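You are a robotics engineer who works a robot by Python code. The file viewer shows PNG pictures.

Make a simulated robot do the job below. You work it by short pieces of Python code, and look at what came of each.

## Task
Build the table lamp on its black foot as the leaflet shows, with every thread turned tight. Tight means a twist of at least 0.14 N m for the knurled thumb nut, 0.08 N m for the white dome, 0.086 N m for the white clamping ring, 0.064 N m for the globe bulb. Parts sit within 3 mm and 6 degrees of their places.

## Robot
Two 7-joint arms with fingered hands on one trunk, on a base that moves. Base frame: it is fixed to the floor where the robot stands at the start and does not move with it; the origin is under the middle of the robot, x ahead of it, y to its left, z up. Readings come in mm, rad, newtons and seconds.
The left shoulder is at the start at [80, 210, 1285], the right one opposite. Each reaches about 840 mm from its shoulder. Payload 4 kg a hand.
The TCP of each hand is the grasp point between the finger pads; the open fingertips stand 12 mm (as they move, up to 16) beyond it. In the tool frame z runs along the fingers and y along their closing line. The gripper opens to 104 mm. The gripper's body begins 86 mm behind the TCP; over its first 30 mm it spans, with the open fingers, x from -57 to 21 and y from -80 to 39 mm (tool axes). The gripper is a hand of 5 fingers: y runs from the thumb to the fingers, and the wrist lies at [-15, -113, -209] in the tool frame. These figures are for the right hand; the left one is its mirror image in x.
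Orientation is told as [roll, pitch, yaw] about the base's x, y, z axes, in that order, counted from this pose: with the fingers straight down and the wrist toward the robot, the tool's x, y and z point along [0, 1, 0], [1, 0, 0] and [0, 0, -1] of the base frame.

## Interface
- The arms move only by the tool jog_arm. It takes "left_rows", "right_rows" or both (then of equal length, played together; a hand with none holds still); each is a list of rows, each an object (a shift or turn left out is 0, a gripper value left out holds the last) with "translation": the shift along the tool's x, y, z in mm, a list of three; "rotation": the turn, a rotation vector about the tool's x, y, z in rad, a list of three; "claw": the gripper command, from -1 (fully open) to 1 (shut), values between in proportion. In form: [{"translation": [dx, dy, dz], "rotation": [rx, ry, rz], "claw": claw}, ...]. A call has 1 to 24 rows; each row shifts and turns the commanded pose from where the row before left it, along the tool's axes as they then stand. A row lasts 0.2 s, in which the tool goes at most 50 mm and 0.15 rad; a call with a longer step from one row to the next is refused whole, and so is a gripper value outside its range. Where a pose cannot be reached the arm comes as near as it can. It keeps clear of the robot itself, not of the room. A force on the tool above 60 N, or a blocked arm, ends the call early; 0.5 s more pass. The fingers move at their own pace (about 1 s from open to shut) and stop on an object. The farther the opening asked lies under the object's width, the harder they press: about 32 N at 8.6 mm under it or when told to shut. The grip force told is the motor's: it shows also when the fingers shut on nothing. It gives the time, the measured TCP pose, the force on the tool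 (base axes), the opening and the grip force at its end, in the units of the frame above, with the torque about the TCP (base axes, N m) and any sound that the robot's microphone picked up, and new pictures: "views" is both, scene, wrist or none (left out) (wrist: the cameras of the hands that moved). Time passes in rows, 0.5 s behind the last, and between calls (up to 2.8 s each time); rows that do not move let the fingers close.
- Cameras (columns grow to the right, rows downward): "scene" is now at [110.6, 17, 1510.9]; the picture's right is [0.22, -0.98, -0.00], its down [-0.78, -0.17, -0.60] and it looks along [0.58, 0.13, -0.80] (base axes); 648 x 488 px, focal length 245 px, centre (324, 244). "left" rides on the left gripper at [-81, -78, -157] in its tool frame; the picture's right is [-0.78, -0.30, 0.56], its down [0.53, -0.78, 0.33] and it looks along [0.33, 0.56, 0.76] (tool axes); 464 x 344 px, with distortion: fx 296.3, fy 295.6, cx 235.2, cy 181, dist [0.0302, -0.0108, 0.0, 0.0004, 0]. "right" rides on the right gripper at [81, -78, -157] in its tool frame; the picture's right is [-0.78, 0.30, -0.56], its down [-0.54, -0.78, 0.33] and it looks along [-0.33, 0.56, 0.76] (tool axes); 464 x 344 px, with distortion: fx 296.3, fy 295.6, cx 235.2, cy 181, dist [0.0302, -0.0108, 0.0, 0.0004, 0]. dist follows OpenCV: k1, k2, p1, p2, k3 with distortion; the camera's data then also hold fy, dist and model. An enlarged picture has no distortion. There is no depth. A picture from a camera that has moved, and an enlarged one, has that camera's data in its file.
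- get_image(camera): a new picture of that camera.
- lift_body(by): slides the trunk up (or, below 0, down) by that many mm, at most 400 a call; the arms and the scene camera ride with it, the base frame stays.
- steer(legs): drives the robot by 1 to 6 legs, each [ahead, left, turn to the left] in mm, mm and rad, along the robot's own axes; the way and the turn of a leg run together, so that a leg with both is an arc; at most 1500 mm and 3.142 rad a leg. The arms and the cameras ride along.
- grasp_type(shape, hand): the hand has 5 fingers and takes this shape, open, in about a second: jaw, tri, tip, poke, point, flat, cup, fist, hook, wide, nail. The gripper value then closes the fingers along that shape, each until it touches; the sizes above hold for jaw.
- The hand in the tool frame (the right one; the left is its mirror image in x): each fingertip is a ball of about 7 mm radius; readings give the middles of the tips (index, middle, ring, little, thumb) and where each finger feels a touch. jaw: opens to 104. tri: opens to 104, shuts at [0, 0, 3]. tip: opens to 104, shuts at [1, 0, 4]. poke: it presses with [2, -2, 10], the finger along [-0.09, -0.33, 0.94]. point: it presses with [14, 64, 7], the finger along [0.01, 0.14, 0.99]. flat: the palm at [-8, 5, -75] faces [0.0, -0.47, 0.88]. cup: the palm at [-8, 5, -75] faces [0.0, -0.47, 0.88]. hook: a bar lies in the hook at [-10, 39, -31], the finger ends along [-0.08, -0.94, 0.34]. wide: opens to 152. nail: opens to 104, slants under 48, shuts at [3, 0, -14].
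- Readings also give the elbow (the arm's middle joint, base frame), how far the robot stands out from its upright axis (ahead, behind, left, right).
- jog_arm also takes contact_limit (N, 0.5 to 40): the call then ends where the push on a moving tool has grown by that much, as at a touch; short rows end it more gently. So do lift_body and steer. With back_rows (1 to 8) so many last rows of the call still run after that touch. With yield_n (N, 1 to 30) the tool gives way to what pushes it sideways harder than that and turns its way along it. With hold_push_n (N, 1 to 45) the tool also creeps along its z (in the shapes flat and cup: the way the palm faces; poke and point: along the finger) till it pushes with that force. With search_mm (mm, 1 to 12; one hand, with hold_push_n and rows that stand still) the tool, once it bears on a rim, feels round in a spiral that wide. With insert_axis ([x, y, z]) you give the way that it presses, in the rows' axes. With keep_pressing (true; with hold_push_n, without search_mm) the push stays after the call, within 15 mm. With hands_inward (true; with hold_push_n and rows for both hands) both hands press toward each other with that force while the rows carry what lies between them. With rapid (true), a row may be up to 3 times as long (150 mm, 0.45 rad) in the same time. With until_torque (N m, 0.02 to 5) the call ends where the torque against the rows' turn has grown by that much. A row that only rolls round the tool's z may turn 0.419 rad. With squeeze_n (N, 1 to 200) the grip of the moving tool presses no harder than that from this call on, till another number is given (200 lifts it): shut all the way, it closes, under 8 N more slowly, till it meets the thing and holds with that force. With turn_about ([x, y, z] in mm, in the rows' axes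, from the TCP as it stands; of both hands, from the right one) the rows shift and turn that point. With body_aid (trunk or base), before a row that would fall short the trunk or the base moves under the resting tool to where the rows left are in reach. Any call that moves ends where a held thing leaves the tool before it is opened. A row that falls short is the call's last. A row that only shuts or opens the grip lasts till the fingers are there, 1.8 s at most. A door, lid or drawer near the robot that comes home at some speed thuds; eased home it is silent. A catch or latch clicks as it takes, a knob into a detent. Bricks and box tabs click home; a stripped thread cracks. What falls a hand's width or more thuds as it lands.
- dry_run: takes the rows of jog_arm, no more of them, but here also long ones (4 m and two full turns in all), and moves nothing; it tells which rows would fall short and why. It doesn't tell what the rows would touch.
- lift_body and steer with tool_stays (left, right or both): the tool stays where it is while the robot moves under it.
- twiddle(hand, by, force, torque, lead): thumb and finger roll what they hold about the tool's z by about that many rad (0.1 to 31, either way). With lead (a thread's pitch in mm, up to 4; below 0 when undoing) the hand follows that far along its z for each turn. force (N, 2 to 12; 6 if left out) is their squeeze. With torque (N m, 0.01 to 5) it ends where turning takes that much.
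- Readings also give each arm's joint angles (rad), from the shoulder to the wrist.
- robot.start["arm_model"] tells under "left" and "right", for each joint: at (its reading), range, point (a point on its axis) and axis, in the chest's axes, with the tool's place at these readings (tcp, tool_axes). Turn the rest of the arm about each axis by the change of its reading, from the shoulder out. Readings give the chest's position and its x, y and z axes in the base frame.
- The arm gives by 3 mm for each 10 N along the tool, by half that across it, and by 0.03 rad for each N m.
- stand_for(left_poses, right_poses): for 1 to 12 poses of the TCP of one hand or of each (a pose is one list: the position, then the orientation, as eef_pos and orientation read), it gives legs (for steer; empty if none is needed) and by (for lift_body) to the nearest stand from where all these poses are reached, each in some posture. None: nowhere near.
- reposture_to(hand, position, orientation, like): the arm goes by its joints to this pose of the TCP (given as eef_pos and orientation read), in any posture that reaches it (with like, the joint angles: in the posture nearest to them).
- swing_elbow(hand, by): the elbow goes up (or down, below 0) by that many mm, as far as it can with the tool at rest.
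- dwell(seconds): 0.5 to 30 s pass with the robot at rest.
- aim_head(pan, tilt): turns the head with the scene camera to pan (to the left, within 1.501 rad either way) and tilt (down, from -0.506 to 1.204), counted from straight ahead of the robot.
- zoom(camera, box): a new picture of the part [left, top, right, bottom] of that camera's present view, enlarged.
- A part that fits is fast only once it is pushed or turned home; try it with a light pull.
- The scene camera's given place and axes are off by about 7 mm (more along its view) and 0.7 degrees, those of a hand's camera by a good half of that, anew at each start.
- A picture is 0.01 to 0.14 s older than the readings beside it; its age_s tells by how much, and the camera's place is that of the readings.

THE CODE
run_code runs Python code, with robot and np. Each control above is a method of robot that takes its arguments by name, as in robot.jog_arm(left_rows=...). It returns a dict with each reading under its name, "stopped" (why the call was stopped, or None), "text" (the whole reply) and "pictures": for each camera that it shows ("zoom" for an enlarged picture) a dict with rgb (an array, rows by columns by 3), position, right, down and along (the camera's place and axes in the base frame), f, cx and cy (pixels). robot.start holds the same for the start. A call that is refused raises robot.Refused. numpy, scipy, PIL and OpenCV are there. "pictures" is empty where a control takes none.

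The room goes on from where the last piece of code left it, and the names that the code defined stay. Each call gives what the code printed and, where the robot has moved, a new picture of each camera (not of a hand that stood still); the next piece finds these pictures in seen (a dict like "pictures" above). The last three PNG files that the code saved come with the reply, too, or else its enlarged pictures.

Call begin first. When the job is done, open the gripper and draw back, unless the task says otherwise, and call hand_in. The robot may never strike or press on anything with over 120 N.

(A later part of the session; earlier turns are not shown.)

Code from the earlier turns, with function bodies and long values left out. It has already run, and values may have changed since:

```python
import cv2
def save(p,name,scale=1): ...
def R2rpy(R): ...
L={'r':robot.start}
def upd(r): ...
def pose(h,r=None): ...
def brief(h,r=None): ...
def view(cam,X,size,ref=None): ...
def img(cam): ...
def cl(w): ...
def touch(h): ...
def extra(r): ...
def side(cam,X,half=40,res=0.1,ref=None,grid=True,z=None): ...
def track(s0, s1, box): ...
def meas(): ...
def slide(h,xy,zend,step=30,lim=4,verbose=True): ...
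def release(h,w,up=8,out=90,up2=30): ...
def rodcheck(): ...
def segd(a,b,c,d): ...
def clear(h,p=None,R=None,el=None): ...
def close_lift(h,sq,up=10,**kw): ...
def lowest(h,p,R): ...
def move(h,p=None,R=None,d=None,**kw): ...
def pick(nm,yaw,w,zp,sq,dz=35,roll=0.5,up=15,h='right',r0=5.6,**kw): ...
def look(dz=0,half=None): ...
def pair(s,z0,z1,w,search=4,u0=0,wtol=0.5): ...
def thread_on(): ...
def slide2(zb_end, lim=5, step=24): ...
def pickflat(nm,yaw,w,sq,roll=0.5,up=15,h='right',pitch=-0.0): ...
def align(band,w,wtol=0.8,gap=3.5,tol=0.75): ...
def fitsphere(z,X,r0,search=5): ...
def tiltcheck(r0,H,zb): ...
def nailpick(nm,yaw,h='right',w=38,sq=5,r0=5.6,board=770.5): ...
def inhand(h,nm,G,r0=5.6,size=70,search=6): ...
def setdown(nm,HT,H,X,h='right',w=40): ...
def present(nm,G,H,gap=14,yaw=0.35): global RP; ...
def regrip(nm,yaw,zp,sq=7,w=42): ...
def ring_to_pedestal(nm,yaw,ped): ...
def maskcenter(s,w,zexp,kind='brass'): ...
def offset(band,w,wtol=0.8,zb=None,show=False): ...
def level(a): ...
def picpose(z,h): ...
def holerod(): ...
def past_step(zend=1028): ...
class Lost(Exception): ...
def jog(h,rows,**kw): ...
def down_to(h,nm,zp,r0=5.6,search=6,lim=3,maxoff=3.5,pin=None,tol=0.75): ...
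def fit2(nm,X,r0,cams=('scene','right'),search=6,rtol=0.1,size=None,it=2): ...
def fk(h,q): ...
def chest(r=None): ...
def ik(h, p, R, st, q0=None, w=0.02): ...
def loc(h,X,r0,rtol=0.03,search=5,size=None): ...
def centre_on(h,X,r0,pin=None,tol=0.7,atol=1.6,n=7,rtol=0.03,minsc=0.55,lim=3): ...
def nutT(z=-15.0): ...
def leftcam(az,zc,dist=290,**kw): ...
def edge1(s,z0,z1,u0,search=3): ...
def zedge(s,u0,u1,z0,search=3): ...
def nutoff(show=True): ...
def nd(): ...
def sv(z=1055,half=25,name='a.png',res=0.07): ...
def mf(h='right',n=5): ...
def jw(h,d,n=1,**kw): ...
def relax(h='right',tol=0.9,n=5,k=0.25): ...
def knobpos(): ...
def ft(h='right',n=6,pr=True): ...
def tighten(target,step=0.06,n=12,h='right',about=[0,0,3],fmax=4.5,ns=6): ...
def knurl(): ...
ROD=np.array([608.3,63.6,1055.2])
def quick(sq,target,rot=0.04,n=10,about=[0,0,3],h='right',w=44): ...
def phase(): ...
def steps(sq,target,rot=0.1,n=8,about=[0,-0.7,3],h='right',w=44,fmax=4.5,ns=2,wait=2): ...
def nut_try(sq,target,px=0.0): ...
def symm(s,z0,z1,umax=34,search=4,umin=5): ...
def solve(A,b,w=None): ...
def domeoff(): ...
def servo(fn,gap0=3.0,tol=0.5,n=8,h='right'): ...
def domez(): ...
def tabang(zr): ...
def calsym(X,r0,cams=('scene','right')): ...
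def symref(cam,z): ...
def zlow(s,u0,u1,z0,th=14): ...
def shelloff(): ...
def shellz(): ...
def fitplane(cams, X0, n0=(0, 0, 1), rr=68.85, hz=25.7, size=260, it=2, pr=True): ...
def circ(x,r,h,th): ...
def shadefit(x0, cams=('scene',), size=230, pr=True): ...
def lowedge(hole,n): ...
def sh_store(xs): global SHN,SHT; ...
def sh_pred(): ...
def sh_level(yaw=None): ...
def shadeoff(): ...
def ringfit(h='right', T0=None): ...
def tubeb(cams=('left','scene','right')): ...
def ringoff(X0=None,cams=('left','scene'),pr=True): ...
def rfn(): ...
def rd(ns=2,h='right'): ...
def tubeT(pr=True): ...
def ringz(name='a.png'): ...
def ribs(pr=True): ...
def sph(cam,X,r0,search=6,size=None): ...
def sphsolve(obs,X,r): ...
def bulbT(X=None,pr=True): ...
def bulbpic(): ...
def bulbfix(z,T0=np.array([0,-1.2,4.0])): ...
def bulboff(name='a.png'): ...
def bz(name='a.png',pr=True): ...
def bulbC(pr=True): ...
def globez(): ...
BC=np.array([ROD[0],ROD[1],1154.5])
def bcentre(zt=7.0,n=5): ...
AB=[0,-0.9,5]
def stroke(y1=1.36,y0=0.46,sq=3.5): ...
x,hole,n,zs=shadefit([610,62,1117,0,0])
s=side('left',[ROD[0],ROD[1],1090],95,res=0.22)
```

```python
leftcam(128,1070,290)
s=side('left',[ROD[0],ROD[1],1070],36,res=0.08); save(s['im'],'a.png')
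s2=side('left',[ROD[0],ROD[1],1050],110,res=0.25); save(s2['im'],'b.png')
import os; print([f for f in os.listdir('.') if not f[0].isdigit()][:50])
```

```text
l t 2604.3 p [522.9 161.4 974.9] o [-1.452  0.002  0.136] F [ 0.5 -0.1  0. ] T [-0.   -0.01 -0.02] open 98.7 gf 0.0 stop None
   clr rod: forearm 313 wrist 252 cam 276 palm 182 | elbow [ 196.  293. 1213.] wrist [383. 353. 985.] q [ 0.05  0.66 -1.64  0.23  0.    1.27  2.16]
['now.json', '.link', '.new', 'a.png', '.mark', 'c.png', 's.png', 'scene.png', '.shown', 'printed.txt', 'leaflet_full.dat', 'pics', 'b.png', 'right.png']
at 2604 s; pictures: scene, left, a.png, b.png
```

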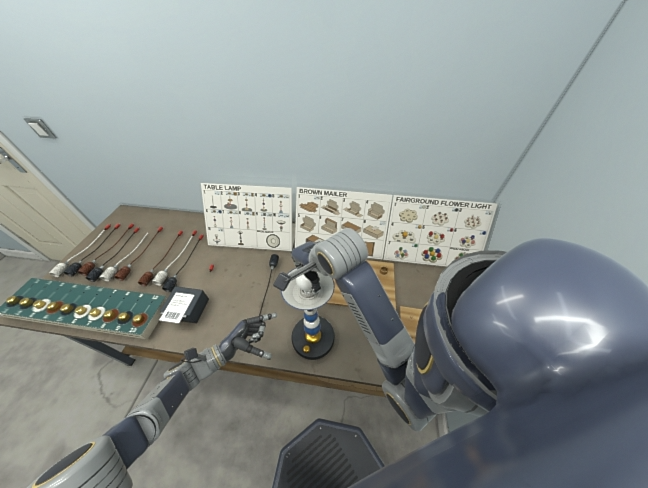

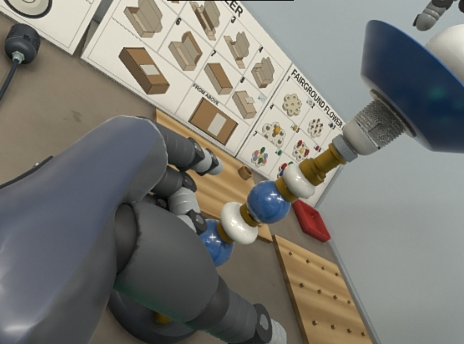

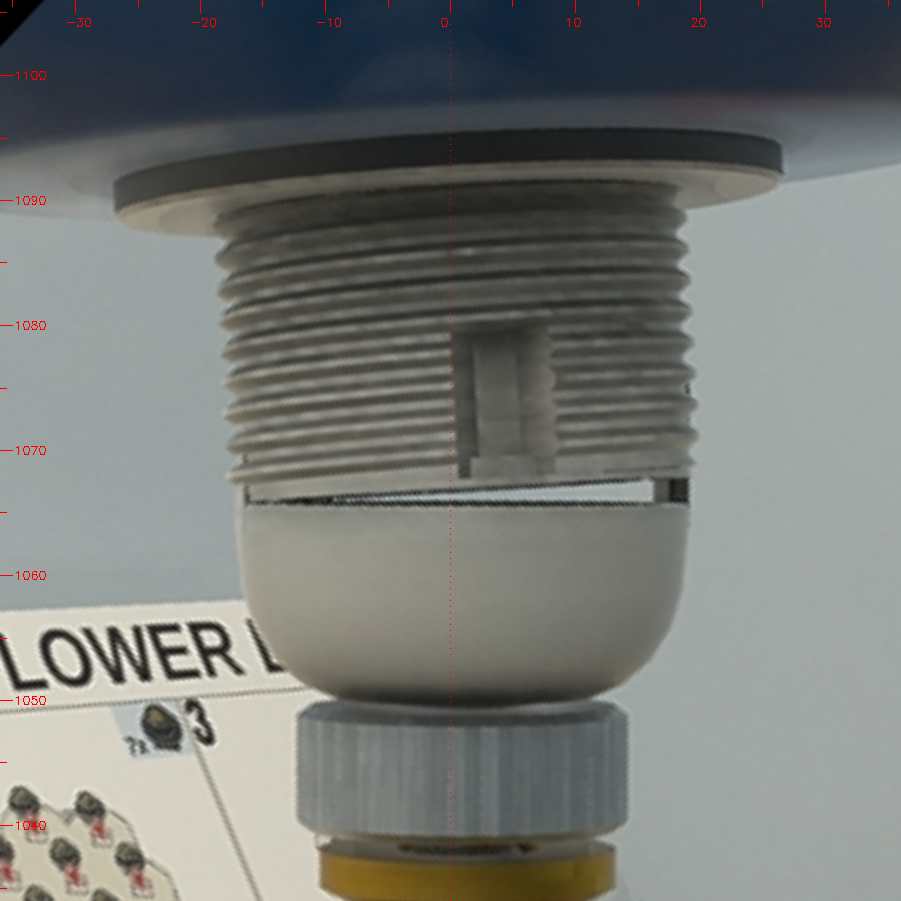

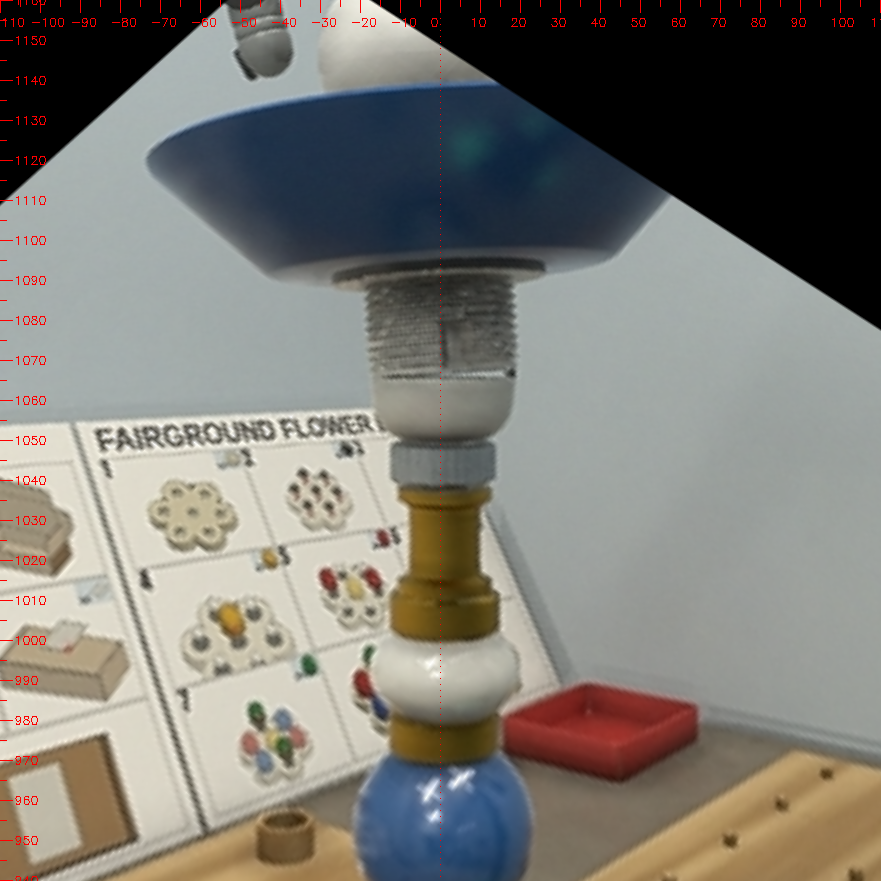

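```python
def gap(name='a.png',pr=True):
    s=side('left',[ROD[0],ROD[1],1075],30,res=0.07); save(s['im'],name); n,res=s['n'],s['res']
    u0=pair(s,1060.5,1063.5,35.8,search=6)[0]; raw=cv2.GaussianBlur(s['raw'].astype(np.float32).mean(2),(0,0),1.3); zz=1075+(n-np.arange(2*n+1))*res
    uf=pair(s,1090,1092,53.8,search=8,u0=u0,wtol=0.8)[0]; zt=[]
    for du in (-20,20):
        c=int(n+(uf+du)/res); col=raw[:,c-10:c+10].mean(1); g=np.gradient(col); m=(zz>1089)&(zz<1099); zt.append(zz[np.where(m)[0][np.argmin(g[m])]])
    c=int(n+(u0-4)/res); col=raw[:,c-15:c+15].mean(1); g=np.gradient(col); m=(zz>1047)&(zz<1053); zn=zz[np.where(m)[0][np.argmin(col[m])]]
    if pr: print('   flange tilt %.1f deg, offset %.2f, height over nut %.2f'%(np.degrees((zt[1]-zt[0])/40),uf-u0,np.mean(zt)-zn))
    return s
gap('b.png')
jog('right',[{'claw':cl(70)}]); jog('right',[{'rotation':[0,0,0.11],'translation':[0.09,0.3,0]}]*2,turn_about=AB)
T,im=bulbC(); brief('right'); F0=mf('right',4)
dirn=np.array([-0.94,-0.34,0])
r=jw('right',dirn*10,n=14,contact_limit=1.5); brief('right'); touch('right'); F=mf('right',4); gap()
for i in range(5):
    if np.hypot(*F[:2])>2.8: break
    jw('right',dirn*1.0); F=mf('right',4); touch('right'); s=gap()
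```

```text
flange tilt 3.2 deg, offset -1.19, height over nut 44.52
   globe in tool [ 1.7 -2.5  7.4] r 27.78/27.85 inl 82 world [ 611.7   63.9 1144.6]
r t 2605.7 p [ 613.5   62.9 1154.1] o [-0.002 -0.005  0.477] F [-0.6  0.1 -0.3] T [ 0.04  0.01 -0.03] open 70.6 gf 0.0 stop None
   mean F [ 0.23 -0.01 -0.16] p [ 613.6   62.6 1154.2]
r t 2609.7 p [ 603.8   58.9 1153.6] o [ 0.    -0.005  0.479] F [-0.9  0.2  0.2] T [-0.01 -0.    0.02] open 70.6 gf 0.1 stop None
   touch None tips [-0.4, 42.8, 4.1] [0.0, -44.4, 2.4]
   mean F [ 0.09  0.3  -0.18] p [ 603.8   58.9 1153.6]
   flange tilt 3.2 deg, offset -1.19, height over nut 44.45
   mean F [ 0.11  0.33 -0.37] p [ 603.4   59.8 1153.7]
   touch None tips [0.2, 43.3, 3.7] [0.0, -44.4, 2.4]
   flange tilt 3.2 deg, offset -1.19, height over nut 44.45
   mean F [ 0.31  0.24 -0.05] p [ 603.    59.2 1152.8]
   touch [[0.0, 36.6, 4.0], None, None, None, None] tips [1.0, 42.7, 4.4] [0.0, -44.4, 2.4]
   flange tilt 3.2 deg, offset -1.19, height over nut 44.24
   mean F [ 1.5   1.39 -0.17] p [ 600.3   60.1 1152.3]
   touch [[-1.1, 38.6, 3.7], None, None, None, None] tips [0.1, 43.6, 3.6] [0.0, -44.4, 2.4]
   flange tilt 3.1 deg, offset -0.95, height over nut 44.13
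   mean F [ 1.74  1.93 -0.21] p [ 600.3   60.3 1152.8]
   touch [[-0.7, 38.7, 5.0], None, None, None, None] tips [0.1, 43.6, 3.6] [0.0, -44.4, 2.4]
   flange tilt 3.3 deg, offset -1.19, height over nut 44.07
   mean F [ 2.73  2.63 -0.11] p [ 599.1   59.8 1153.4]
   touch [[1.9, 38.3, 4.0], None, None, None, None] tips [0.1, 43.6, 3.6] [0.0, -44.4, 2.4]
   flange tilt 2.9 deg, offset -1.16, height over nut 43.86
at 2618 s; pictures: scene, right, b.png, a.png
```

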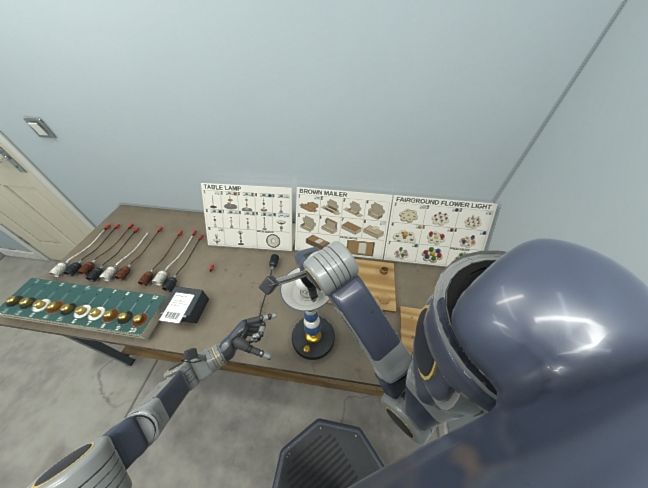

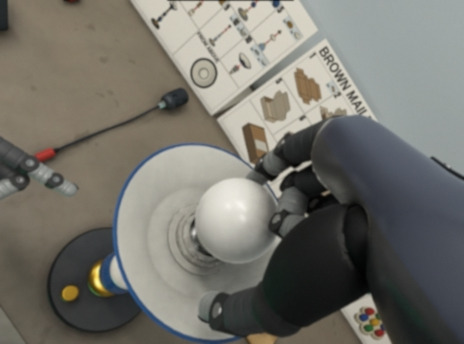

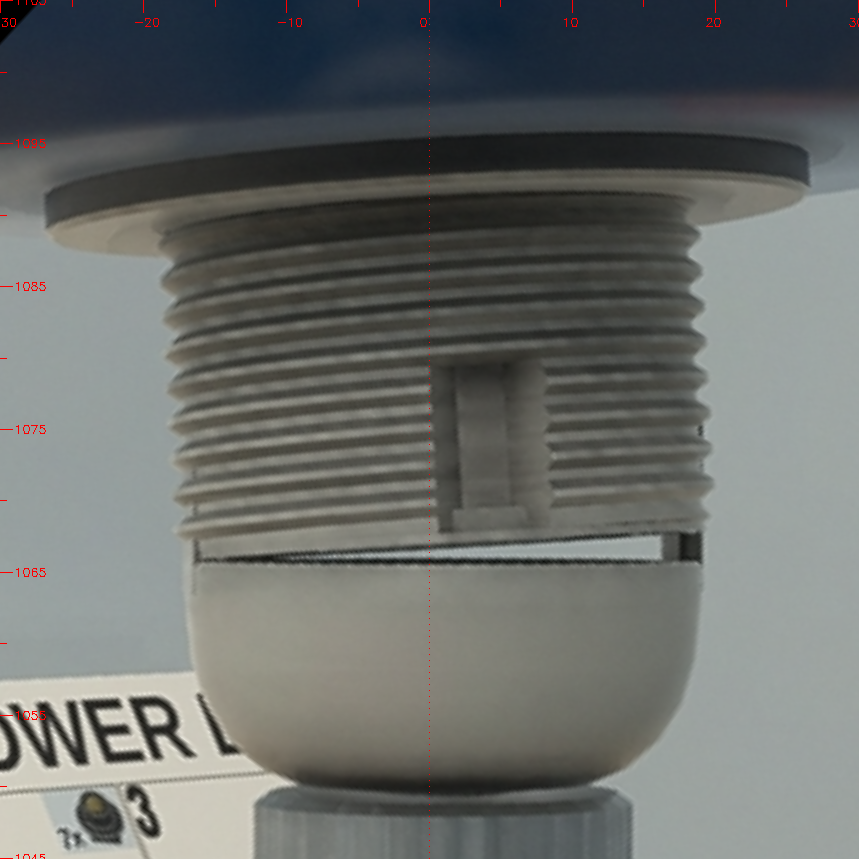

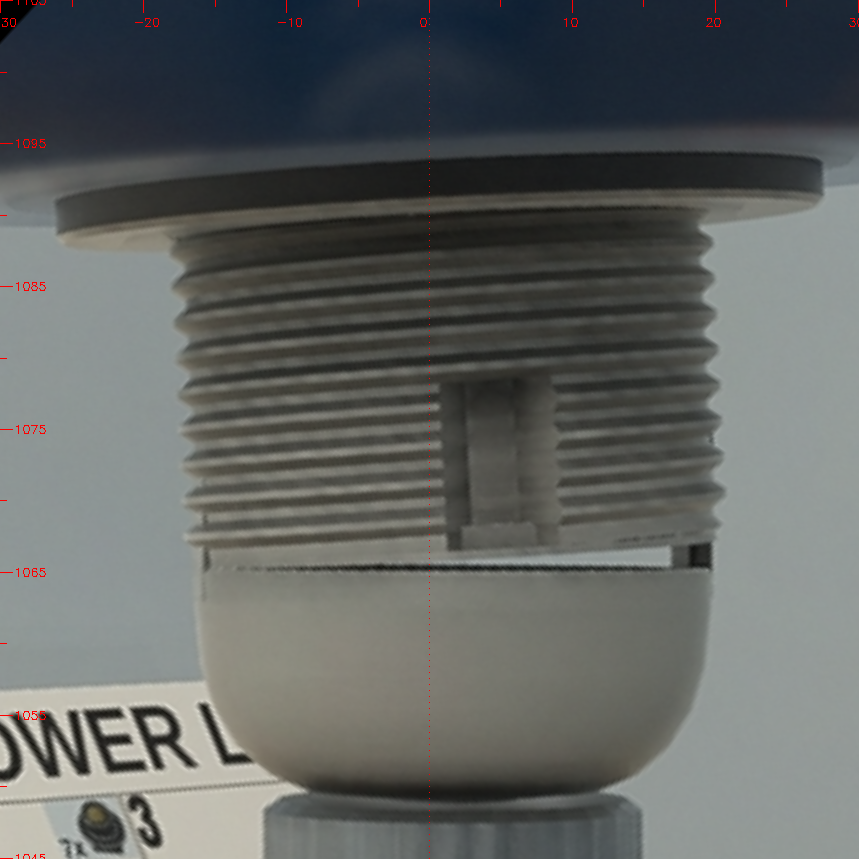

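```python
jw('right',-dirn*13,n=6); mf('right',4); touch('right'); gap('b.png')
move('right',p=[ROD[0]+1,ROD[1],1200],R=[0,0,0.67],step=8,astep=0.05)
x,hole,n,zs=shadefit([610,62,1117,0,0])
r=upd(robot.grasp_type(shape='wide',hand='right')); extra(r); brief('right'); print(r['right_fingertips'])
for c in (-0.8,-0.7,-0.6):
    r=jog('right',[{'claw':c}]); print(c,r['right_opening'],r['right_fingertips'])
gap()
```

```text
mean F [-0.11 -0.28  0.07] p [ 611.5   63.8 1154.8]
   touch None tips [0.1, 43.6, 3.6] [0.0, -44.4, 2.4]
   flange tilt 2.6 deg, offset -1.13, height over nut 43.19
r t 2622.5 p [ 607.5   62.1 1197.6] o [-0.001  0.005  0.673] F [-0.2 -0.8  0.8] T [ 0.02 -0.01  0.02] open 73.1 gf 0.0 stop None
   rim [ 608.6   65.1 1118. ] tilt deg [0.5 3.6] hole [ 608.3   63.5 1092.3] n [161] rms 0.01
r t 2623.4 p [ 607.7   62.6 1197.8] o [-0.002  0.005  0.673] F [ 0.2 -1.4 -0.9] T [-0.01 -0.03  0.01] open 151.5 gf 0.2 stop None
[[6.6, 81.3, -14.2], [-11.9, 79.0, -10.6], [-29.1, 73.1, -11.6], [-45.9, 70.0, -29.9], [-0.8, -82.5, -13.9]]
-0.8 139.9 [[6.3, 73.5, -7.0], [-11.2, 75.1, -7.1], [-27.5, 76.8, -10.9], [-45.0, 71.8, -30.6], [-0.3, -75.0, -8.7]]
-0.7 127.6 [[5.9, 71.2, -3.2], [-10.9, 71.9, -2.9], [-28.0, 72.7, -7.9], [-43.0, 68.8, -27.7], [-0.2, -73.5, -5.1]]
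-0.6 121.7 [[6.4, 66.5, -1.5], [-10.3, 68.6, -1.0], [-28.3, 68.6, -4.8], [-44.2, 65.7, -25.1], [0.5, -68.1, -3.2]]
   flange tilt 2.6 deg, offset -1.10, height over nut 43.19
at 2627 s; pictures: scene, right, b.png, a.png
```

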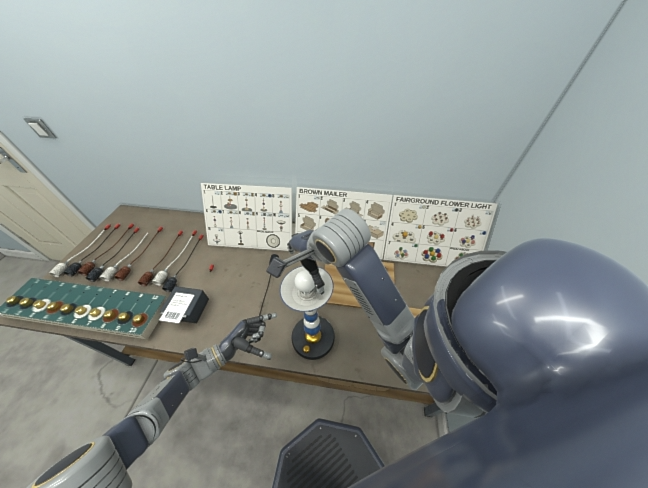

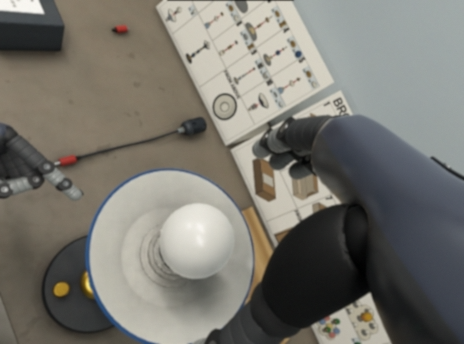

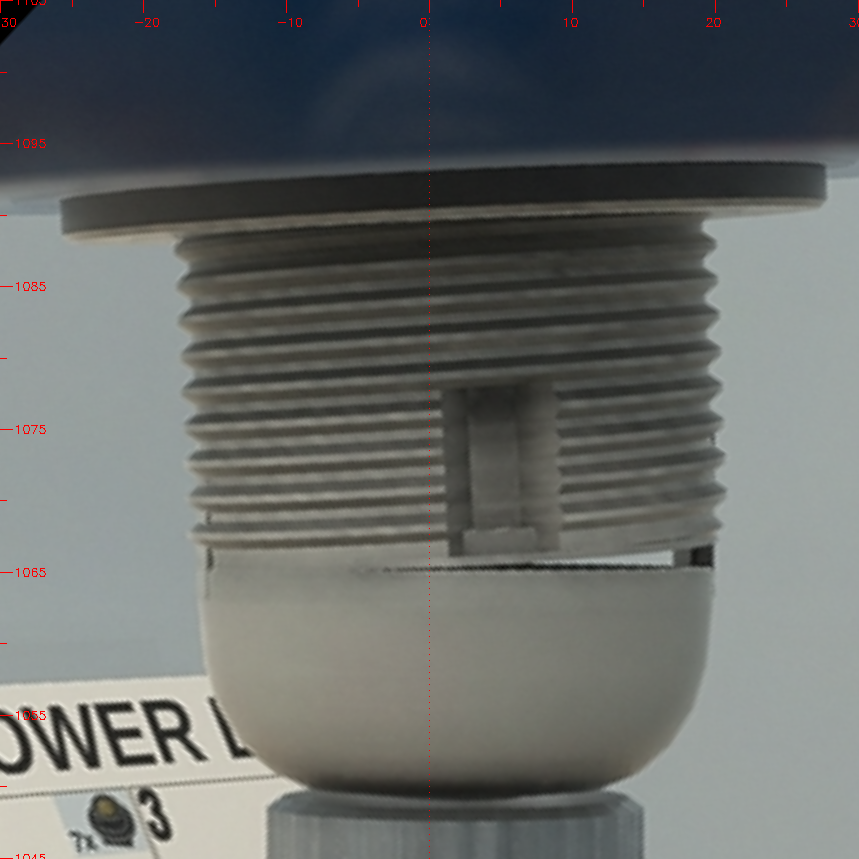

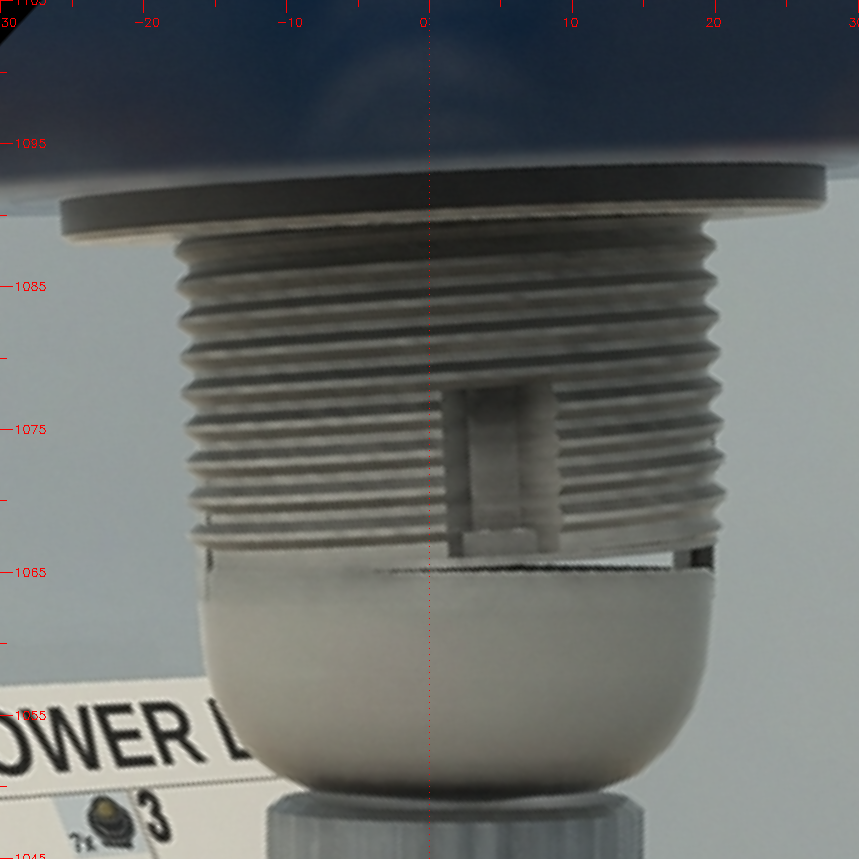

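```python
r=jog('right',[{'claw':-0.66}]); print(r['right_opening'],r['right_fingertips'])
move('right',p=[608.0,62.6,1150],step=8,contact_limit=3); touch('right')
move('right',p=[608.0,62.6,1134],step=3,contact_limit=3); touch('right')
z=view('scene',[ROD[0],ROD[1],1120],240); z2=img('right'); save(np.hstack([z['rgb'],cv2.resize(z2['rgb'],(658,488))]),'b.png')
r=jw('right',[0,0,-12],n=20,contact_limit=2); brief('right'); touch('right'); mf('right',4); gap()
```

```text
126.3 [[5.9, 70.2, -4.4], [-10.5, 70.3, -2.4], [-27.8, 71.1, -6.1], [-42.7, 64.7, -24.6], [0.4, -71.1, -3.2]]
r t 2630.1 p [ 610.    61.5 1151.5] o [-0.002  0.005  0.673] F [-0.3  0.3 -1.1] T [ 0.    0.01 -0.01] open 126.4 gf 0.0 stop None
   touch None tips [5.9, 70.2, -4.4] [-0.2, -68.8, -5.6]
r t 2631.6 p [ 605.5   62.7 1132. ] o [-0.002  0.005  0.673] F [0. 0. 0.] T [ 0.01 -0.02 -0.04] open 126.4 gf 0.0 stop None
   touch None tips [5.9, 70.2, -4.4] [-0.2, -68.8, -5.6]
r t 2635.4 p [ 605.7   62.6 1124.6] o [-0.     0.009  0.672] F [-0.6 -0.3  2.9] T [-0.06  0.07 -0.02] open 126.5 gf 0.1 stop stopped in row 16 (right hand): the force on the tool changed by as much as was asked; the commanded pose now lies on the row's line, as far along as the tool got
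   touch [None, [-11.3, 70.0, 3.9], None, None, [-1.0, -66.2, 0.0]] tips [5.9, 70.2, -4.4] [0.1, -71.3, -5.1]
   mean F [-0.61 -0.79  2.11] p [ 605.7   62.5 1124.7]
   flange tilt 2.7 deg, offset -1.01, height over nut 43.15
at 2637 s; pictures: scene, right, b.png, a.png
```

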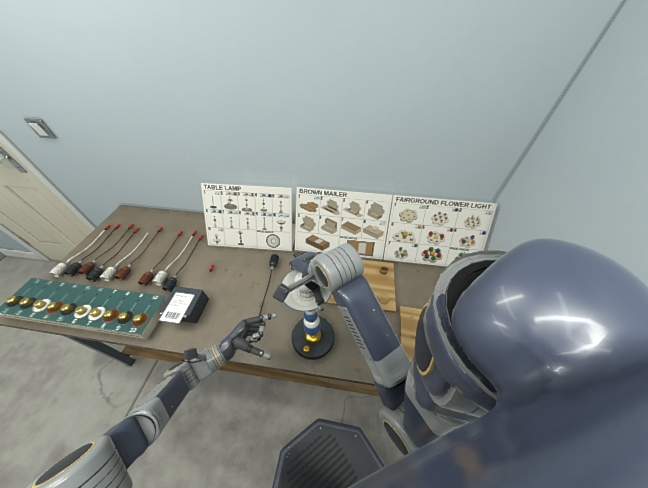

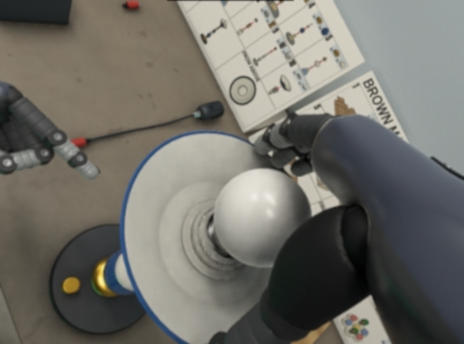

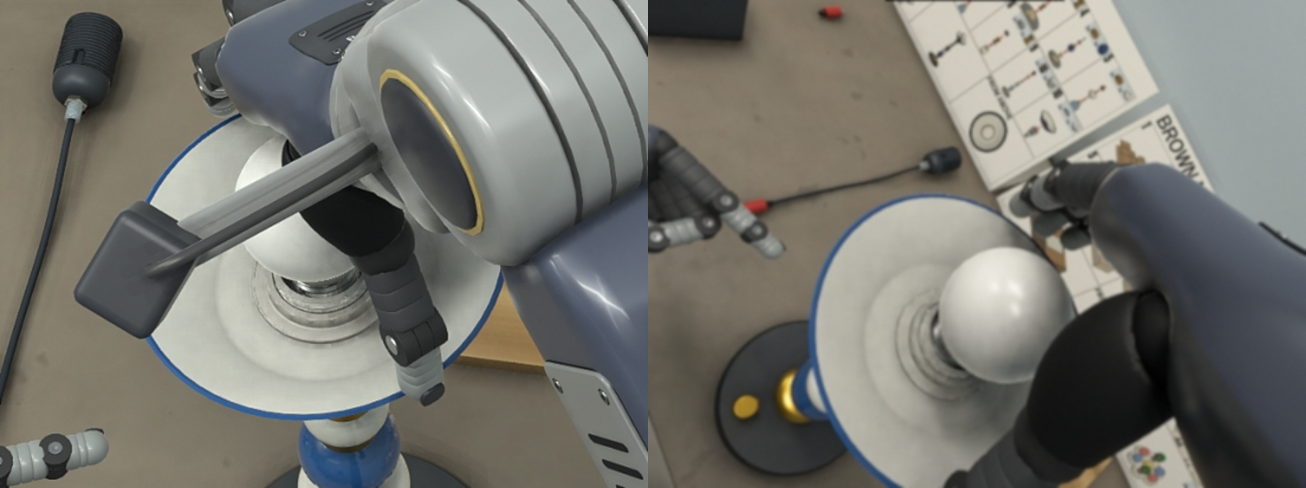

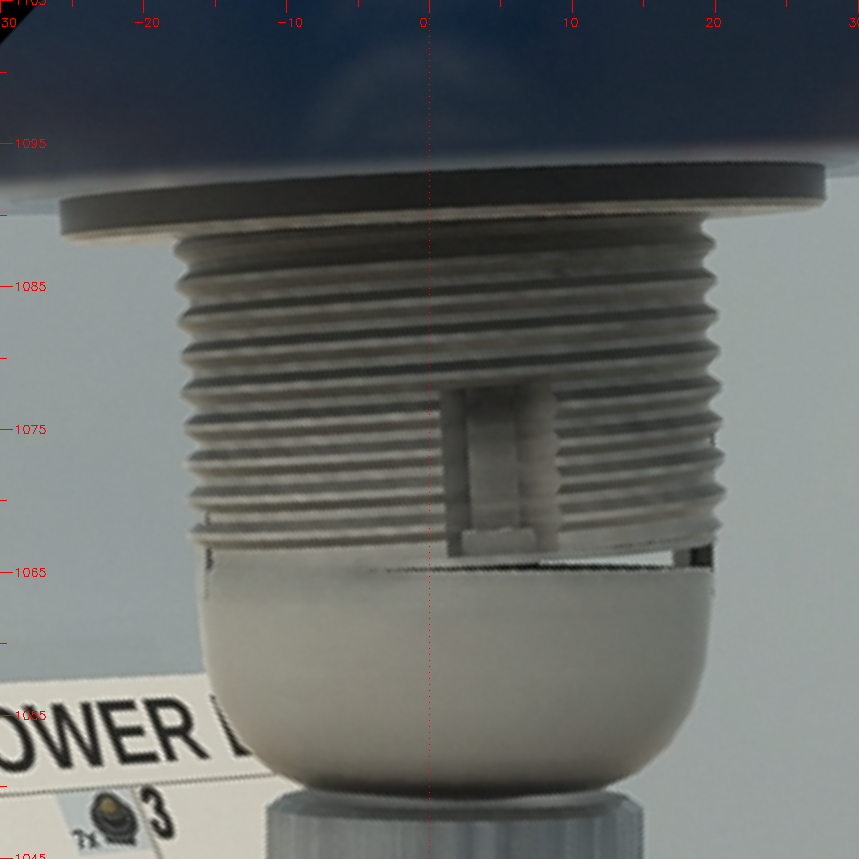

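```python
jw('right',[0,0,7],n=2); r=jog('right',[{'claw':-0.6,'translation':[1.5,1.5,0],'rotation':[-0.03,0,0]},{}]); print(r['right_opening'],r['right_fingertips'])
r=jw('right',[0,0,-9],n=15,contact_limit=2); brief('right'); touch('right')
for i in range(7):
    jw('right',[0,0,-1.2]); F=mf('right',3); touch('right'); gap()
    if F[2]>9 or np.hypot(*F[:2])>3.5: break
brief('right')
```

```text
125.1 [[7.0, 66.3, -1.9], [-11.0, 68.1, -1.4], [-28.9, 68.2, -4.6], [-43.2, 64.2, -25.0], [-0.6, -65.8, -2.5]]
r t 2639.4 p [ 607.1   65.4 1131. ] o [ 0.    -0.022  0.674] F [0.4 0.9 1.8] T [-0.03  0.09 -0.03] open 124.0 gf 3.1 stop stopped in row 4 (right hand): the force on the tool changed by as much as was asked; the commanded pose now lies on the row's line, as far along as the tool got
   touch [None, None, None, None, [-1.0, -66.7, 3.9]] tips [7.0, 66.3, -1.9] [0.2, -64.7, -2.0]
   mean F [-0.42 -0.1   0.87] p [ 607.    66.1 1131.5]
   touch [None, None, None, None, [2.4, -67.1, 3.3]] tips [6.0, 66.8, -2.2] [1.9, -68.4, -3.4]
   flange tilt 2.9 deg, offset -1.10, height over nut 43.29
   mean F [-1.07  0.06  2.82] p [ 606.2   64.6 1130.3]
   touch [None, None, None, None, [1.6, -66.0, 2.0]] tips [6.0, 66.8, -2.2] [2.0, -69.0, -4.5]
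   flange tilt 3.0 deg, offset -1.01, height over nut 43.26
   mean F [-0.99 -1.53  3.96] p [ 605.2   64.5 1128.7]
   touch [None, None, None, None, [3.8, -66.4, 1.8]] tips [6.0, 66.8, -2.2] [3.9, -69.4, -4.2]
   flange tilt 2.5 deg, offset -1.01, height over nut 42.88
   mean F [-1.44 -1.35  5.25] p [ 605.7   64.8 1127.2]
   touch [None, None, None, None, [4.2, -67.2, 1.1]] tips [6.0, 66.8, -2.2] [3.9, -69.4, -4.2]
   flange tilt 2.2 deg, offset -0.74, height over nut 42.84
   mean F [-2.26 -1.93  6.27] p [ 604.    64.7 1126. ]
   touch [None, None, None, None, [3.1, -66.2, 0.2]] tips [6.0, 66.8, -2.2] [4.5, -67.6, -4.0]
   flange tilt 1.9 deg, offset -0.74, height over nut 42.88
   mean F [-2.61 -1.75  6.47] p [ 606.8   64.  1125.8]
   touch [None, None, None, None, [3.1, -67.2, 1.2]] tips [6.0, 66.8, -2.2] [2.5, -70.7, -4.1]
   flange tilt 1.3 deg, offset -0.41, height over nut 42.80
   mean F [-2.35 -2.75  8.61] p [ 604.3   63.5 1124.4]
   touch [None, [-11.3, 68.1, 4.9], None, None, [4.1, -66.3, 1.3]] tips [6.0, 66.8, -2.2] [3.4, -68.5, -4.7]
   flange tilt 0.8 deg, offset -0.20, height over nut 42.77
r t 2649.8 p [ 604.3   63.5 1124.4] o [ 0.001 -0.016  0.672] F [-3.8 -4.3  8.7] T [-0.19  0.3   0.06] open 122.6 gf 0.0 stop None
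at 2650 s; pictures: scene, right, a.png
```

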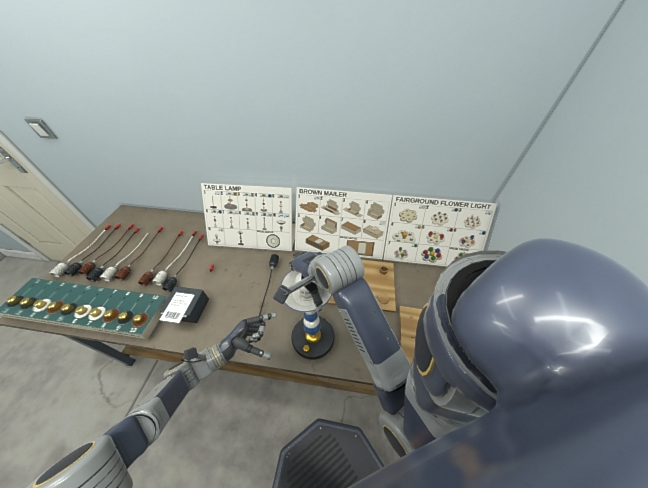

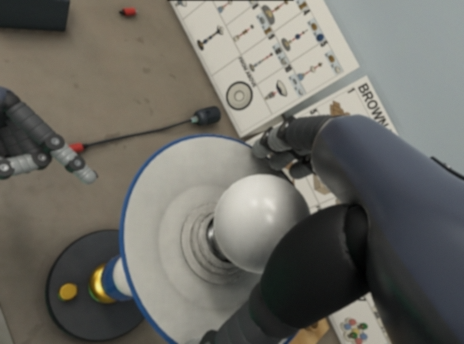

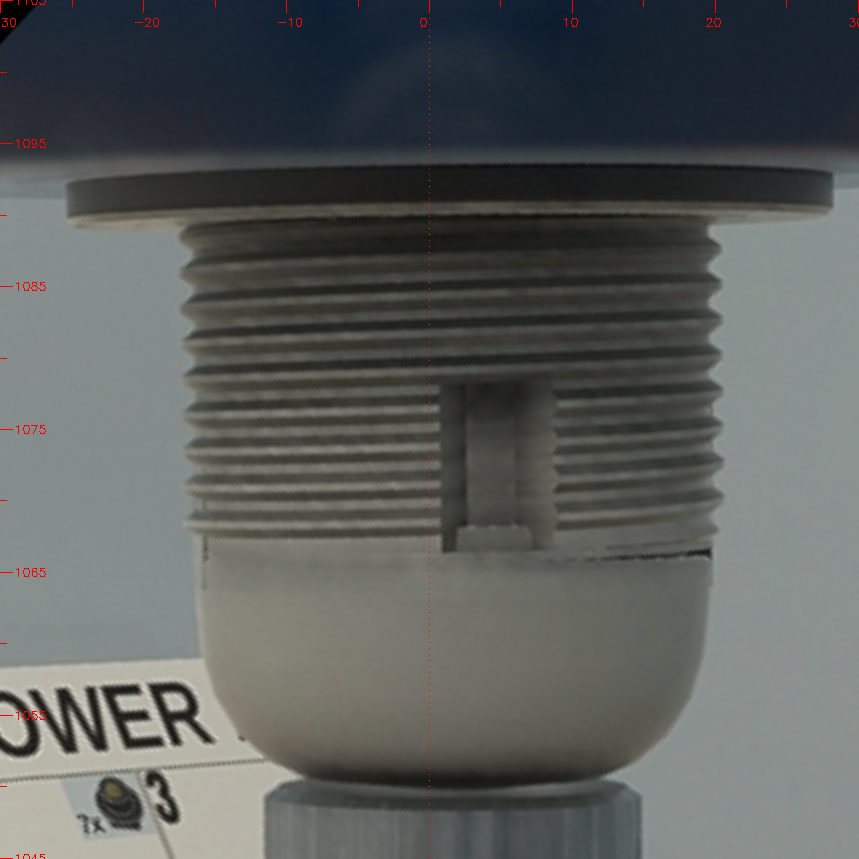

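```python
for i in range(5):
    lat=np.clip(F[:2]*0.35,-1.2,1.2)
    jw('right',[lat[0],lat[1],-1.0]); F=mf('right',3); touch('right'); gap()
    if F[2]>13 or np.hypot(*F[:2])>4.5: break
brief('right')
```

```text
mean F [-2.38 -3.52  9.75] p [ 604.1   63.2 1124.3]
   touch [None, [-11.0, 67.7, 4.1], None, None, [4.5, -66.2, 1.1]] tips [6.0, 66.8, -2.2] [3.4, -68.5, -4.7]
   flange tilt 0.7 deg, offset -0.17, height over nut 42.73
   mean F [-0.7  -1.79 11.34] p [ 604.6   62.5 1123.7]
   touch [None, [-9.5, 69.1, 5.2], None, None, [4.7, -67.1, 1.1]] tips [6.0, 66.8, -2.2] [3.4, -68.5, -4.7]
   flange tilt 0.6 deg, offset -0.05, height over nut 42.77
   mean F [-0.67 -1.21 12.19] p [ 604.2   62.1 1123.6]
   touch [None, [-9.0, 70.0, 4.7], None, None, [3.9, -66.4, 1.4]] tips [6.0, 66.8, -2.2] [3.4, -68.5, -4.7]
   flange tilt 0.1 deg, offset 0.16, height over nut 42.87
   mean F [ 0.17 -0.84 12.73] p [ 604.3   62.  1123.6]
   touch [None, [-8.1, 70.3, 5.3], None, None, [4.6, -66.4, 1.2]] tips [6.0, 66.8, -2.2] [3.2, -69.7, -3.7]
   flange tilt 0.0 deg, offset 0.16, height over nut 42.84
   mean F [ 0.39 -0.96 13.78] p [ 604.2   62.4 1123.3]
   touch [None, [-7.7, 71.2, 5.8], None, None, [2.8, -66.9, 1.2]] tips [6.0, 66.8, -2.2] [4.3, -68.7, -4.1]
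   flange tilt 0.1 deg, offset 0.19, height over nut 42.88
r t 2657.3 p [ 604.2   62.4 1123.3] o [-0.005 -0.034  0.671] F [-0.5 -1.1 13.7] T [-0.07  0.01 -0.02] open 122.1 gf 0.1 stop None
at 2657 s; pictures: scene, a.png
```

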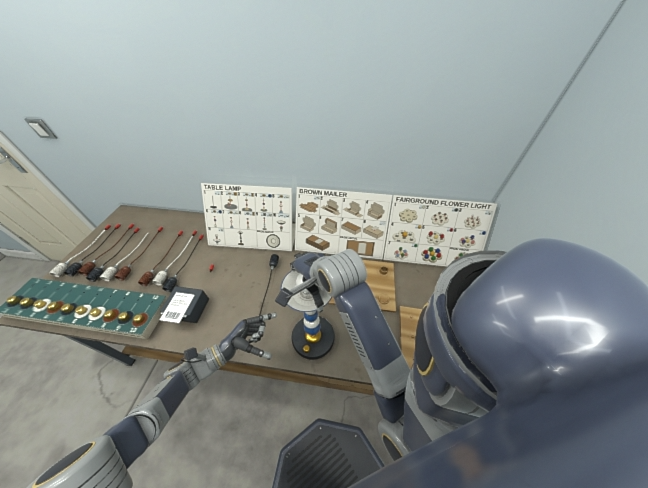

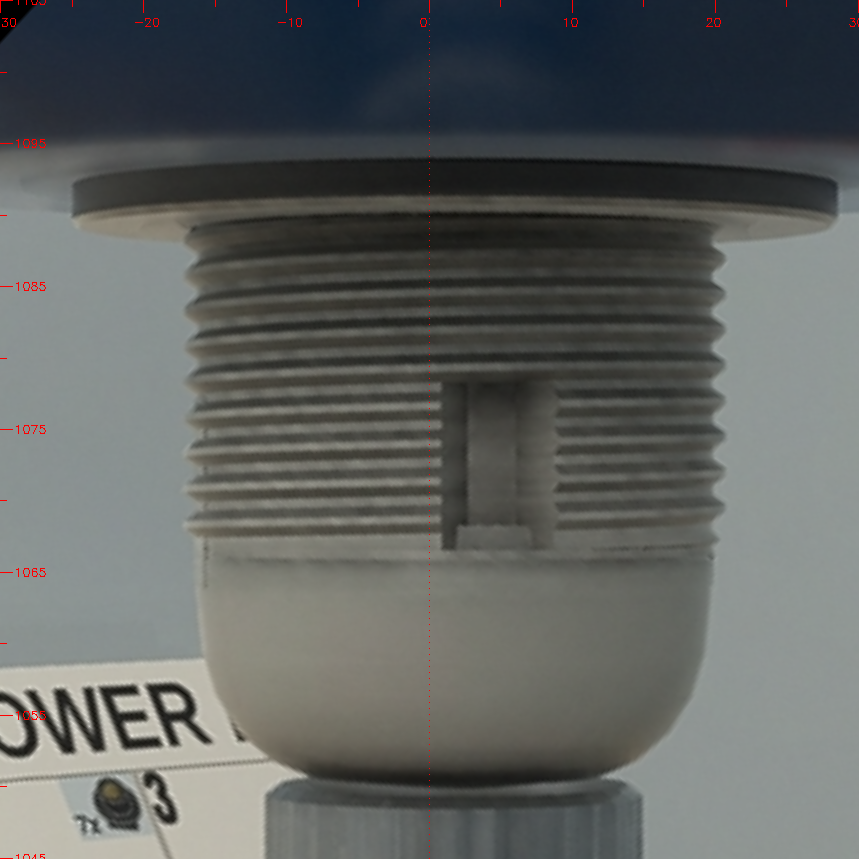

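```python
for i in range(6):
    lat=np.clip(F[:2]*0.35,-1.2,1.2)
    jw('right',[lat[0],lat[1],-1.2]); F=mf('right',3); touch('right')
    if F[2]>18.5 or np.hypot(*F[:2])>4.5: break
gap('b.png'); print(L['r']['text'][-400:])
jw('right',[0,0,20],n=10); brief('right'); touch('right'); gap()
x,hole,n,zs=shadefit([608,62,1117,0,0]); knobpos()
```

```text
mean F [-1.34 -2.47 16.72] p [ 603.7   60.6 1123.5]
   touch [None, [-8.2, 70.9, 6.2], None, None, [4.9, -67.1, 1.6]] tips [6.0, 66.8, -2.2] [4.5, -68.4, -3.5]
   mean F [-1.09 -0.81 14.47] p [ 603.3   60.2 1122.7]
   touch [None, [-8.2, 71.5, 4.7], None, None, [3.6, -66.4, -1.2]] tips [6.0, 66.8, -2.2] [3.6, -70.2, -3.8]
   mean F [-2.46 -2.05 16.37] p [ 602.9   59.6 1122.8]
   touch [None, [-8.0, 71.4, 5.3], None, None, [6.0, -65.6, -0.9]] tips [6.0, 66.8, -2.2] [5.0, -70.4, -4.9]
   mean F [-1.7  -1.   18.96] p [ 603.    59.4 1122.8]
   touch [None, [-7.8, 72.4, 4.6], None, None, [6.2, -66.2, -0.8]] tips [6.0, 66.8, -2.2] [5.0, -70.4, -4.9]
   flange tilt 0.2 deg, offset 0.16, height over nut 42.91
.412, -0.049]
right_elbow: [357.2, -27.0, 1153.3]
right joints allow a turn about the tool's z of: [1.047, -4.014]
trunk travel left (down, up): [-827.0, 13.0]
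robot x, y, heading: [174.4, 11.4, 1.174]
stands out: [501.0, 270.0, 295.0, 300.0]
chest position: [175.7, 11.8, 1451.4]
chest axes: [[0.3876, 0.9218, 0.0], [-0.9218, 0.3876, -0.0008], [-0.0007, 0.0003, 1.0]]
head pan, tilt: [-0.602, 0.852]
r t 2665.6 p [ 603.6   60.3 1132.3] o [-0.    -0.024  0.671] F [-0.3  0.5  0. ] T [-0.   -0.01  0.  ] open 119.0 gf 0.0 stop None
   touch None tips [6.0, 66.8, -2.2] [-0.5, -67.7, -3.0]
   flange tilt -0.2 deg, offset 0.31, height over nut 42.84
   rim [ 607.8   61.9 1117. ] tilt deg [-0.1 -0.3] hole [ 607.9   62.  1091.4] n [80] rms 0.01
   knob [552.97  74.76 800.  ] r 9.48 sc 0.98
at 2666 s; pictures: scene, right, b.png, a.png
```

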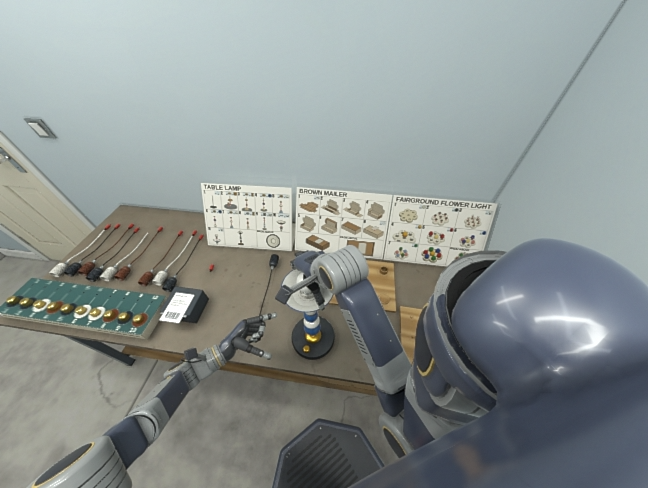

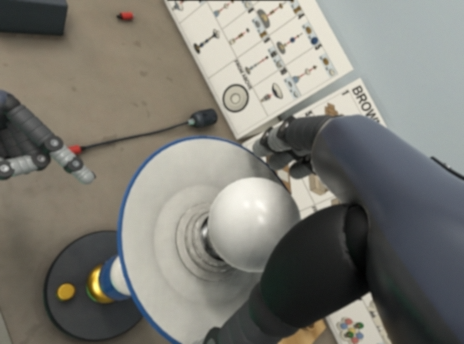

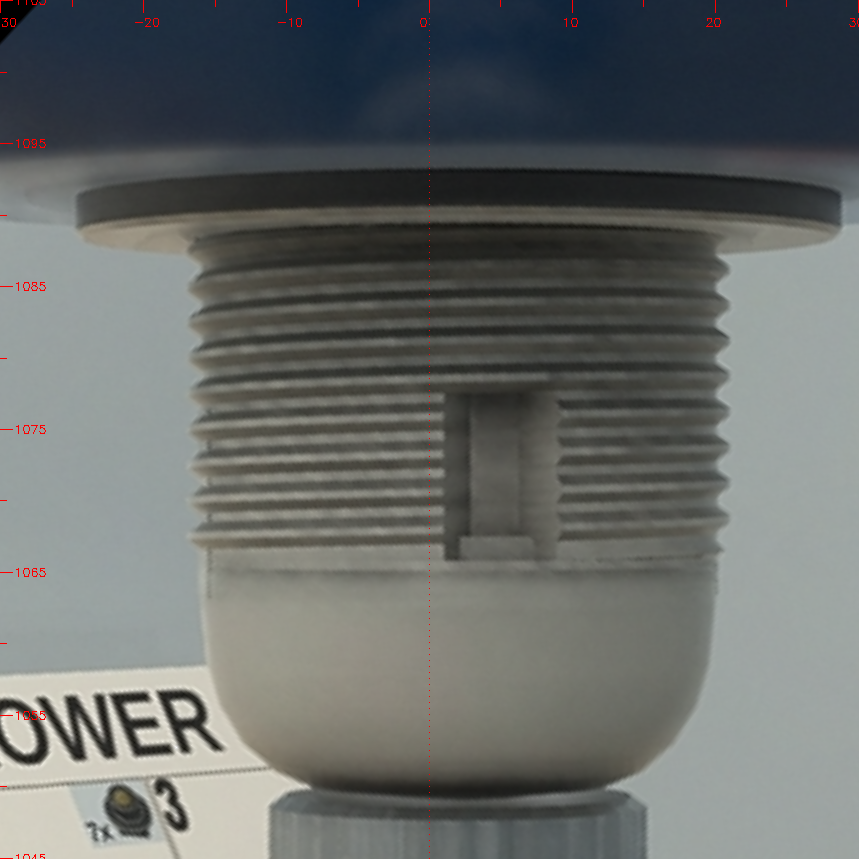

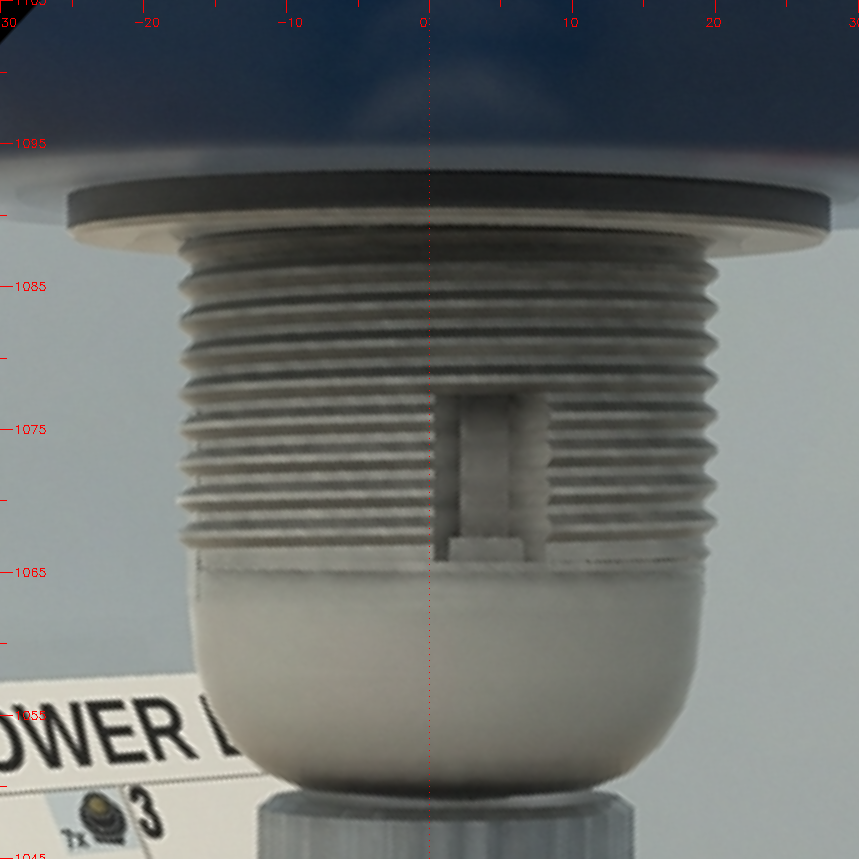

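```python
move('right',p=[ROD[0]+1,ROD[1],1200],R=[0,0,0.9],step=8,astep=0.05)
r=upd(robot.grasp_type(shape='tip',hand='right')); extra(r); jog('right',[{'claw':cl(68)}]); brief('right')
BC=np.array([608.0,62.5,1144.4]); T,im=bulbC()
move('right',p=[608.5,63,1163],step=6,contact_limit=3); T,im=bulbC()
jog('right',[{'translation':[0.8*T[0],0.8*(T[1]+0.8),T[2]-9]}],contact_limit=3); jog('right',[{'claw':cl(59)}]); print(bcentre(6.5)); touch('right')
jog('right',[{'claw':1}],squeeze_n=4); jog('right',[{}]); T,F=rd(5); gap()
```

```text
r t 2667.9 p [ 609.    60.5 1201.3] o [-0.    -0.003  0.901] F [ 0.1 -0.6  0.1] T [-0.    0.02  0.  ] open 121.8 gf 0.1 stop None
r t 2670.3 p [ 609.1   60.5 1201.1] o [-0.    -0.003  0.901] F [-0.3 -0.3 -0.4] T [-0.   -0.05  0.01] open 70.1 gf 0.0 stop None
   globe in tool [ 3.5 -0.2 54.7] r 27.70/27.76 inl 94 world [ 607.3   61.9 1144.4]
r t 2672.4 p [ 606.8   64.  1162.6] o [-0.    -0.001  0.901] F [ 0.1 -0.4  0.5] T [ 0.   -0.02  0.02] open 70.0 gf 0.1 stop None
   globe in tool [ 0.4 -3.  16.2] r 27.67/27.83 inl 90 world [ 607.1   61.2 1144.4]
   globe in tool [-0.3 -1.9  8.7] r 27.64/27.84 inl 74 world [ 606.9   61.9 1144.4]
   globe in tool [ 0.8 -0.8  7. ] r 27.66/27.85 inl 81 world [ 607.1   61.9 1144.4]
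True
   touch None tips [0.4, 37.8, 4.0] [0.2, -39.0, 3.2]
   yaw 0.90 z 1153.6 Tz [-0.01  0.05  0.03  0.03  0.05  0.02] mean 0.028 Ftool [-0.  1. -0.] gf 3.9 open 49.8 touch [[-0.5, 26.8, 4.0], [1.7, -27.1, 2.4]]
   flange tilt -0.3 deg, offset 0.31, height over nut 42.81
at 2678 s; pictures: scene, right, a.png
```

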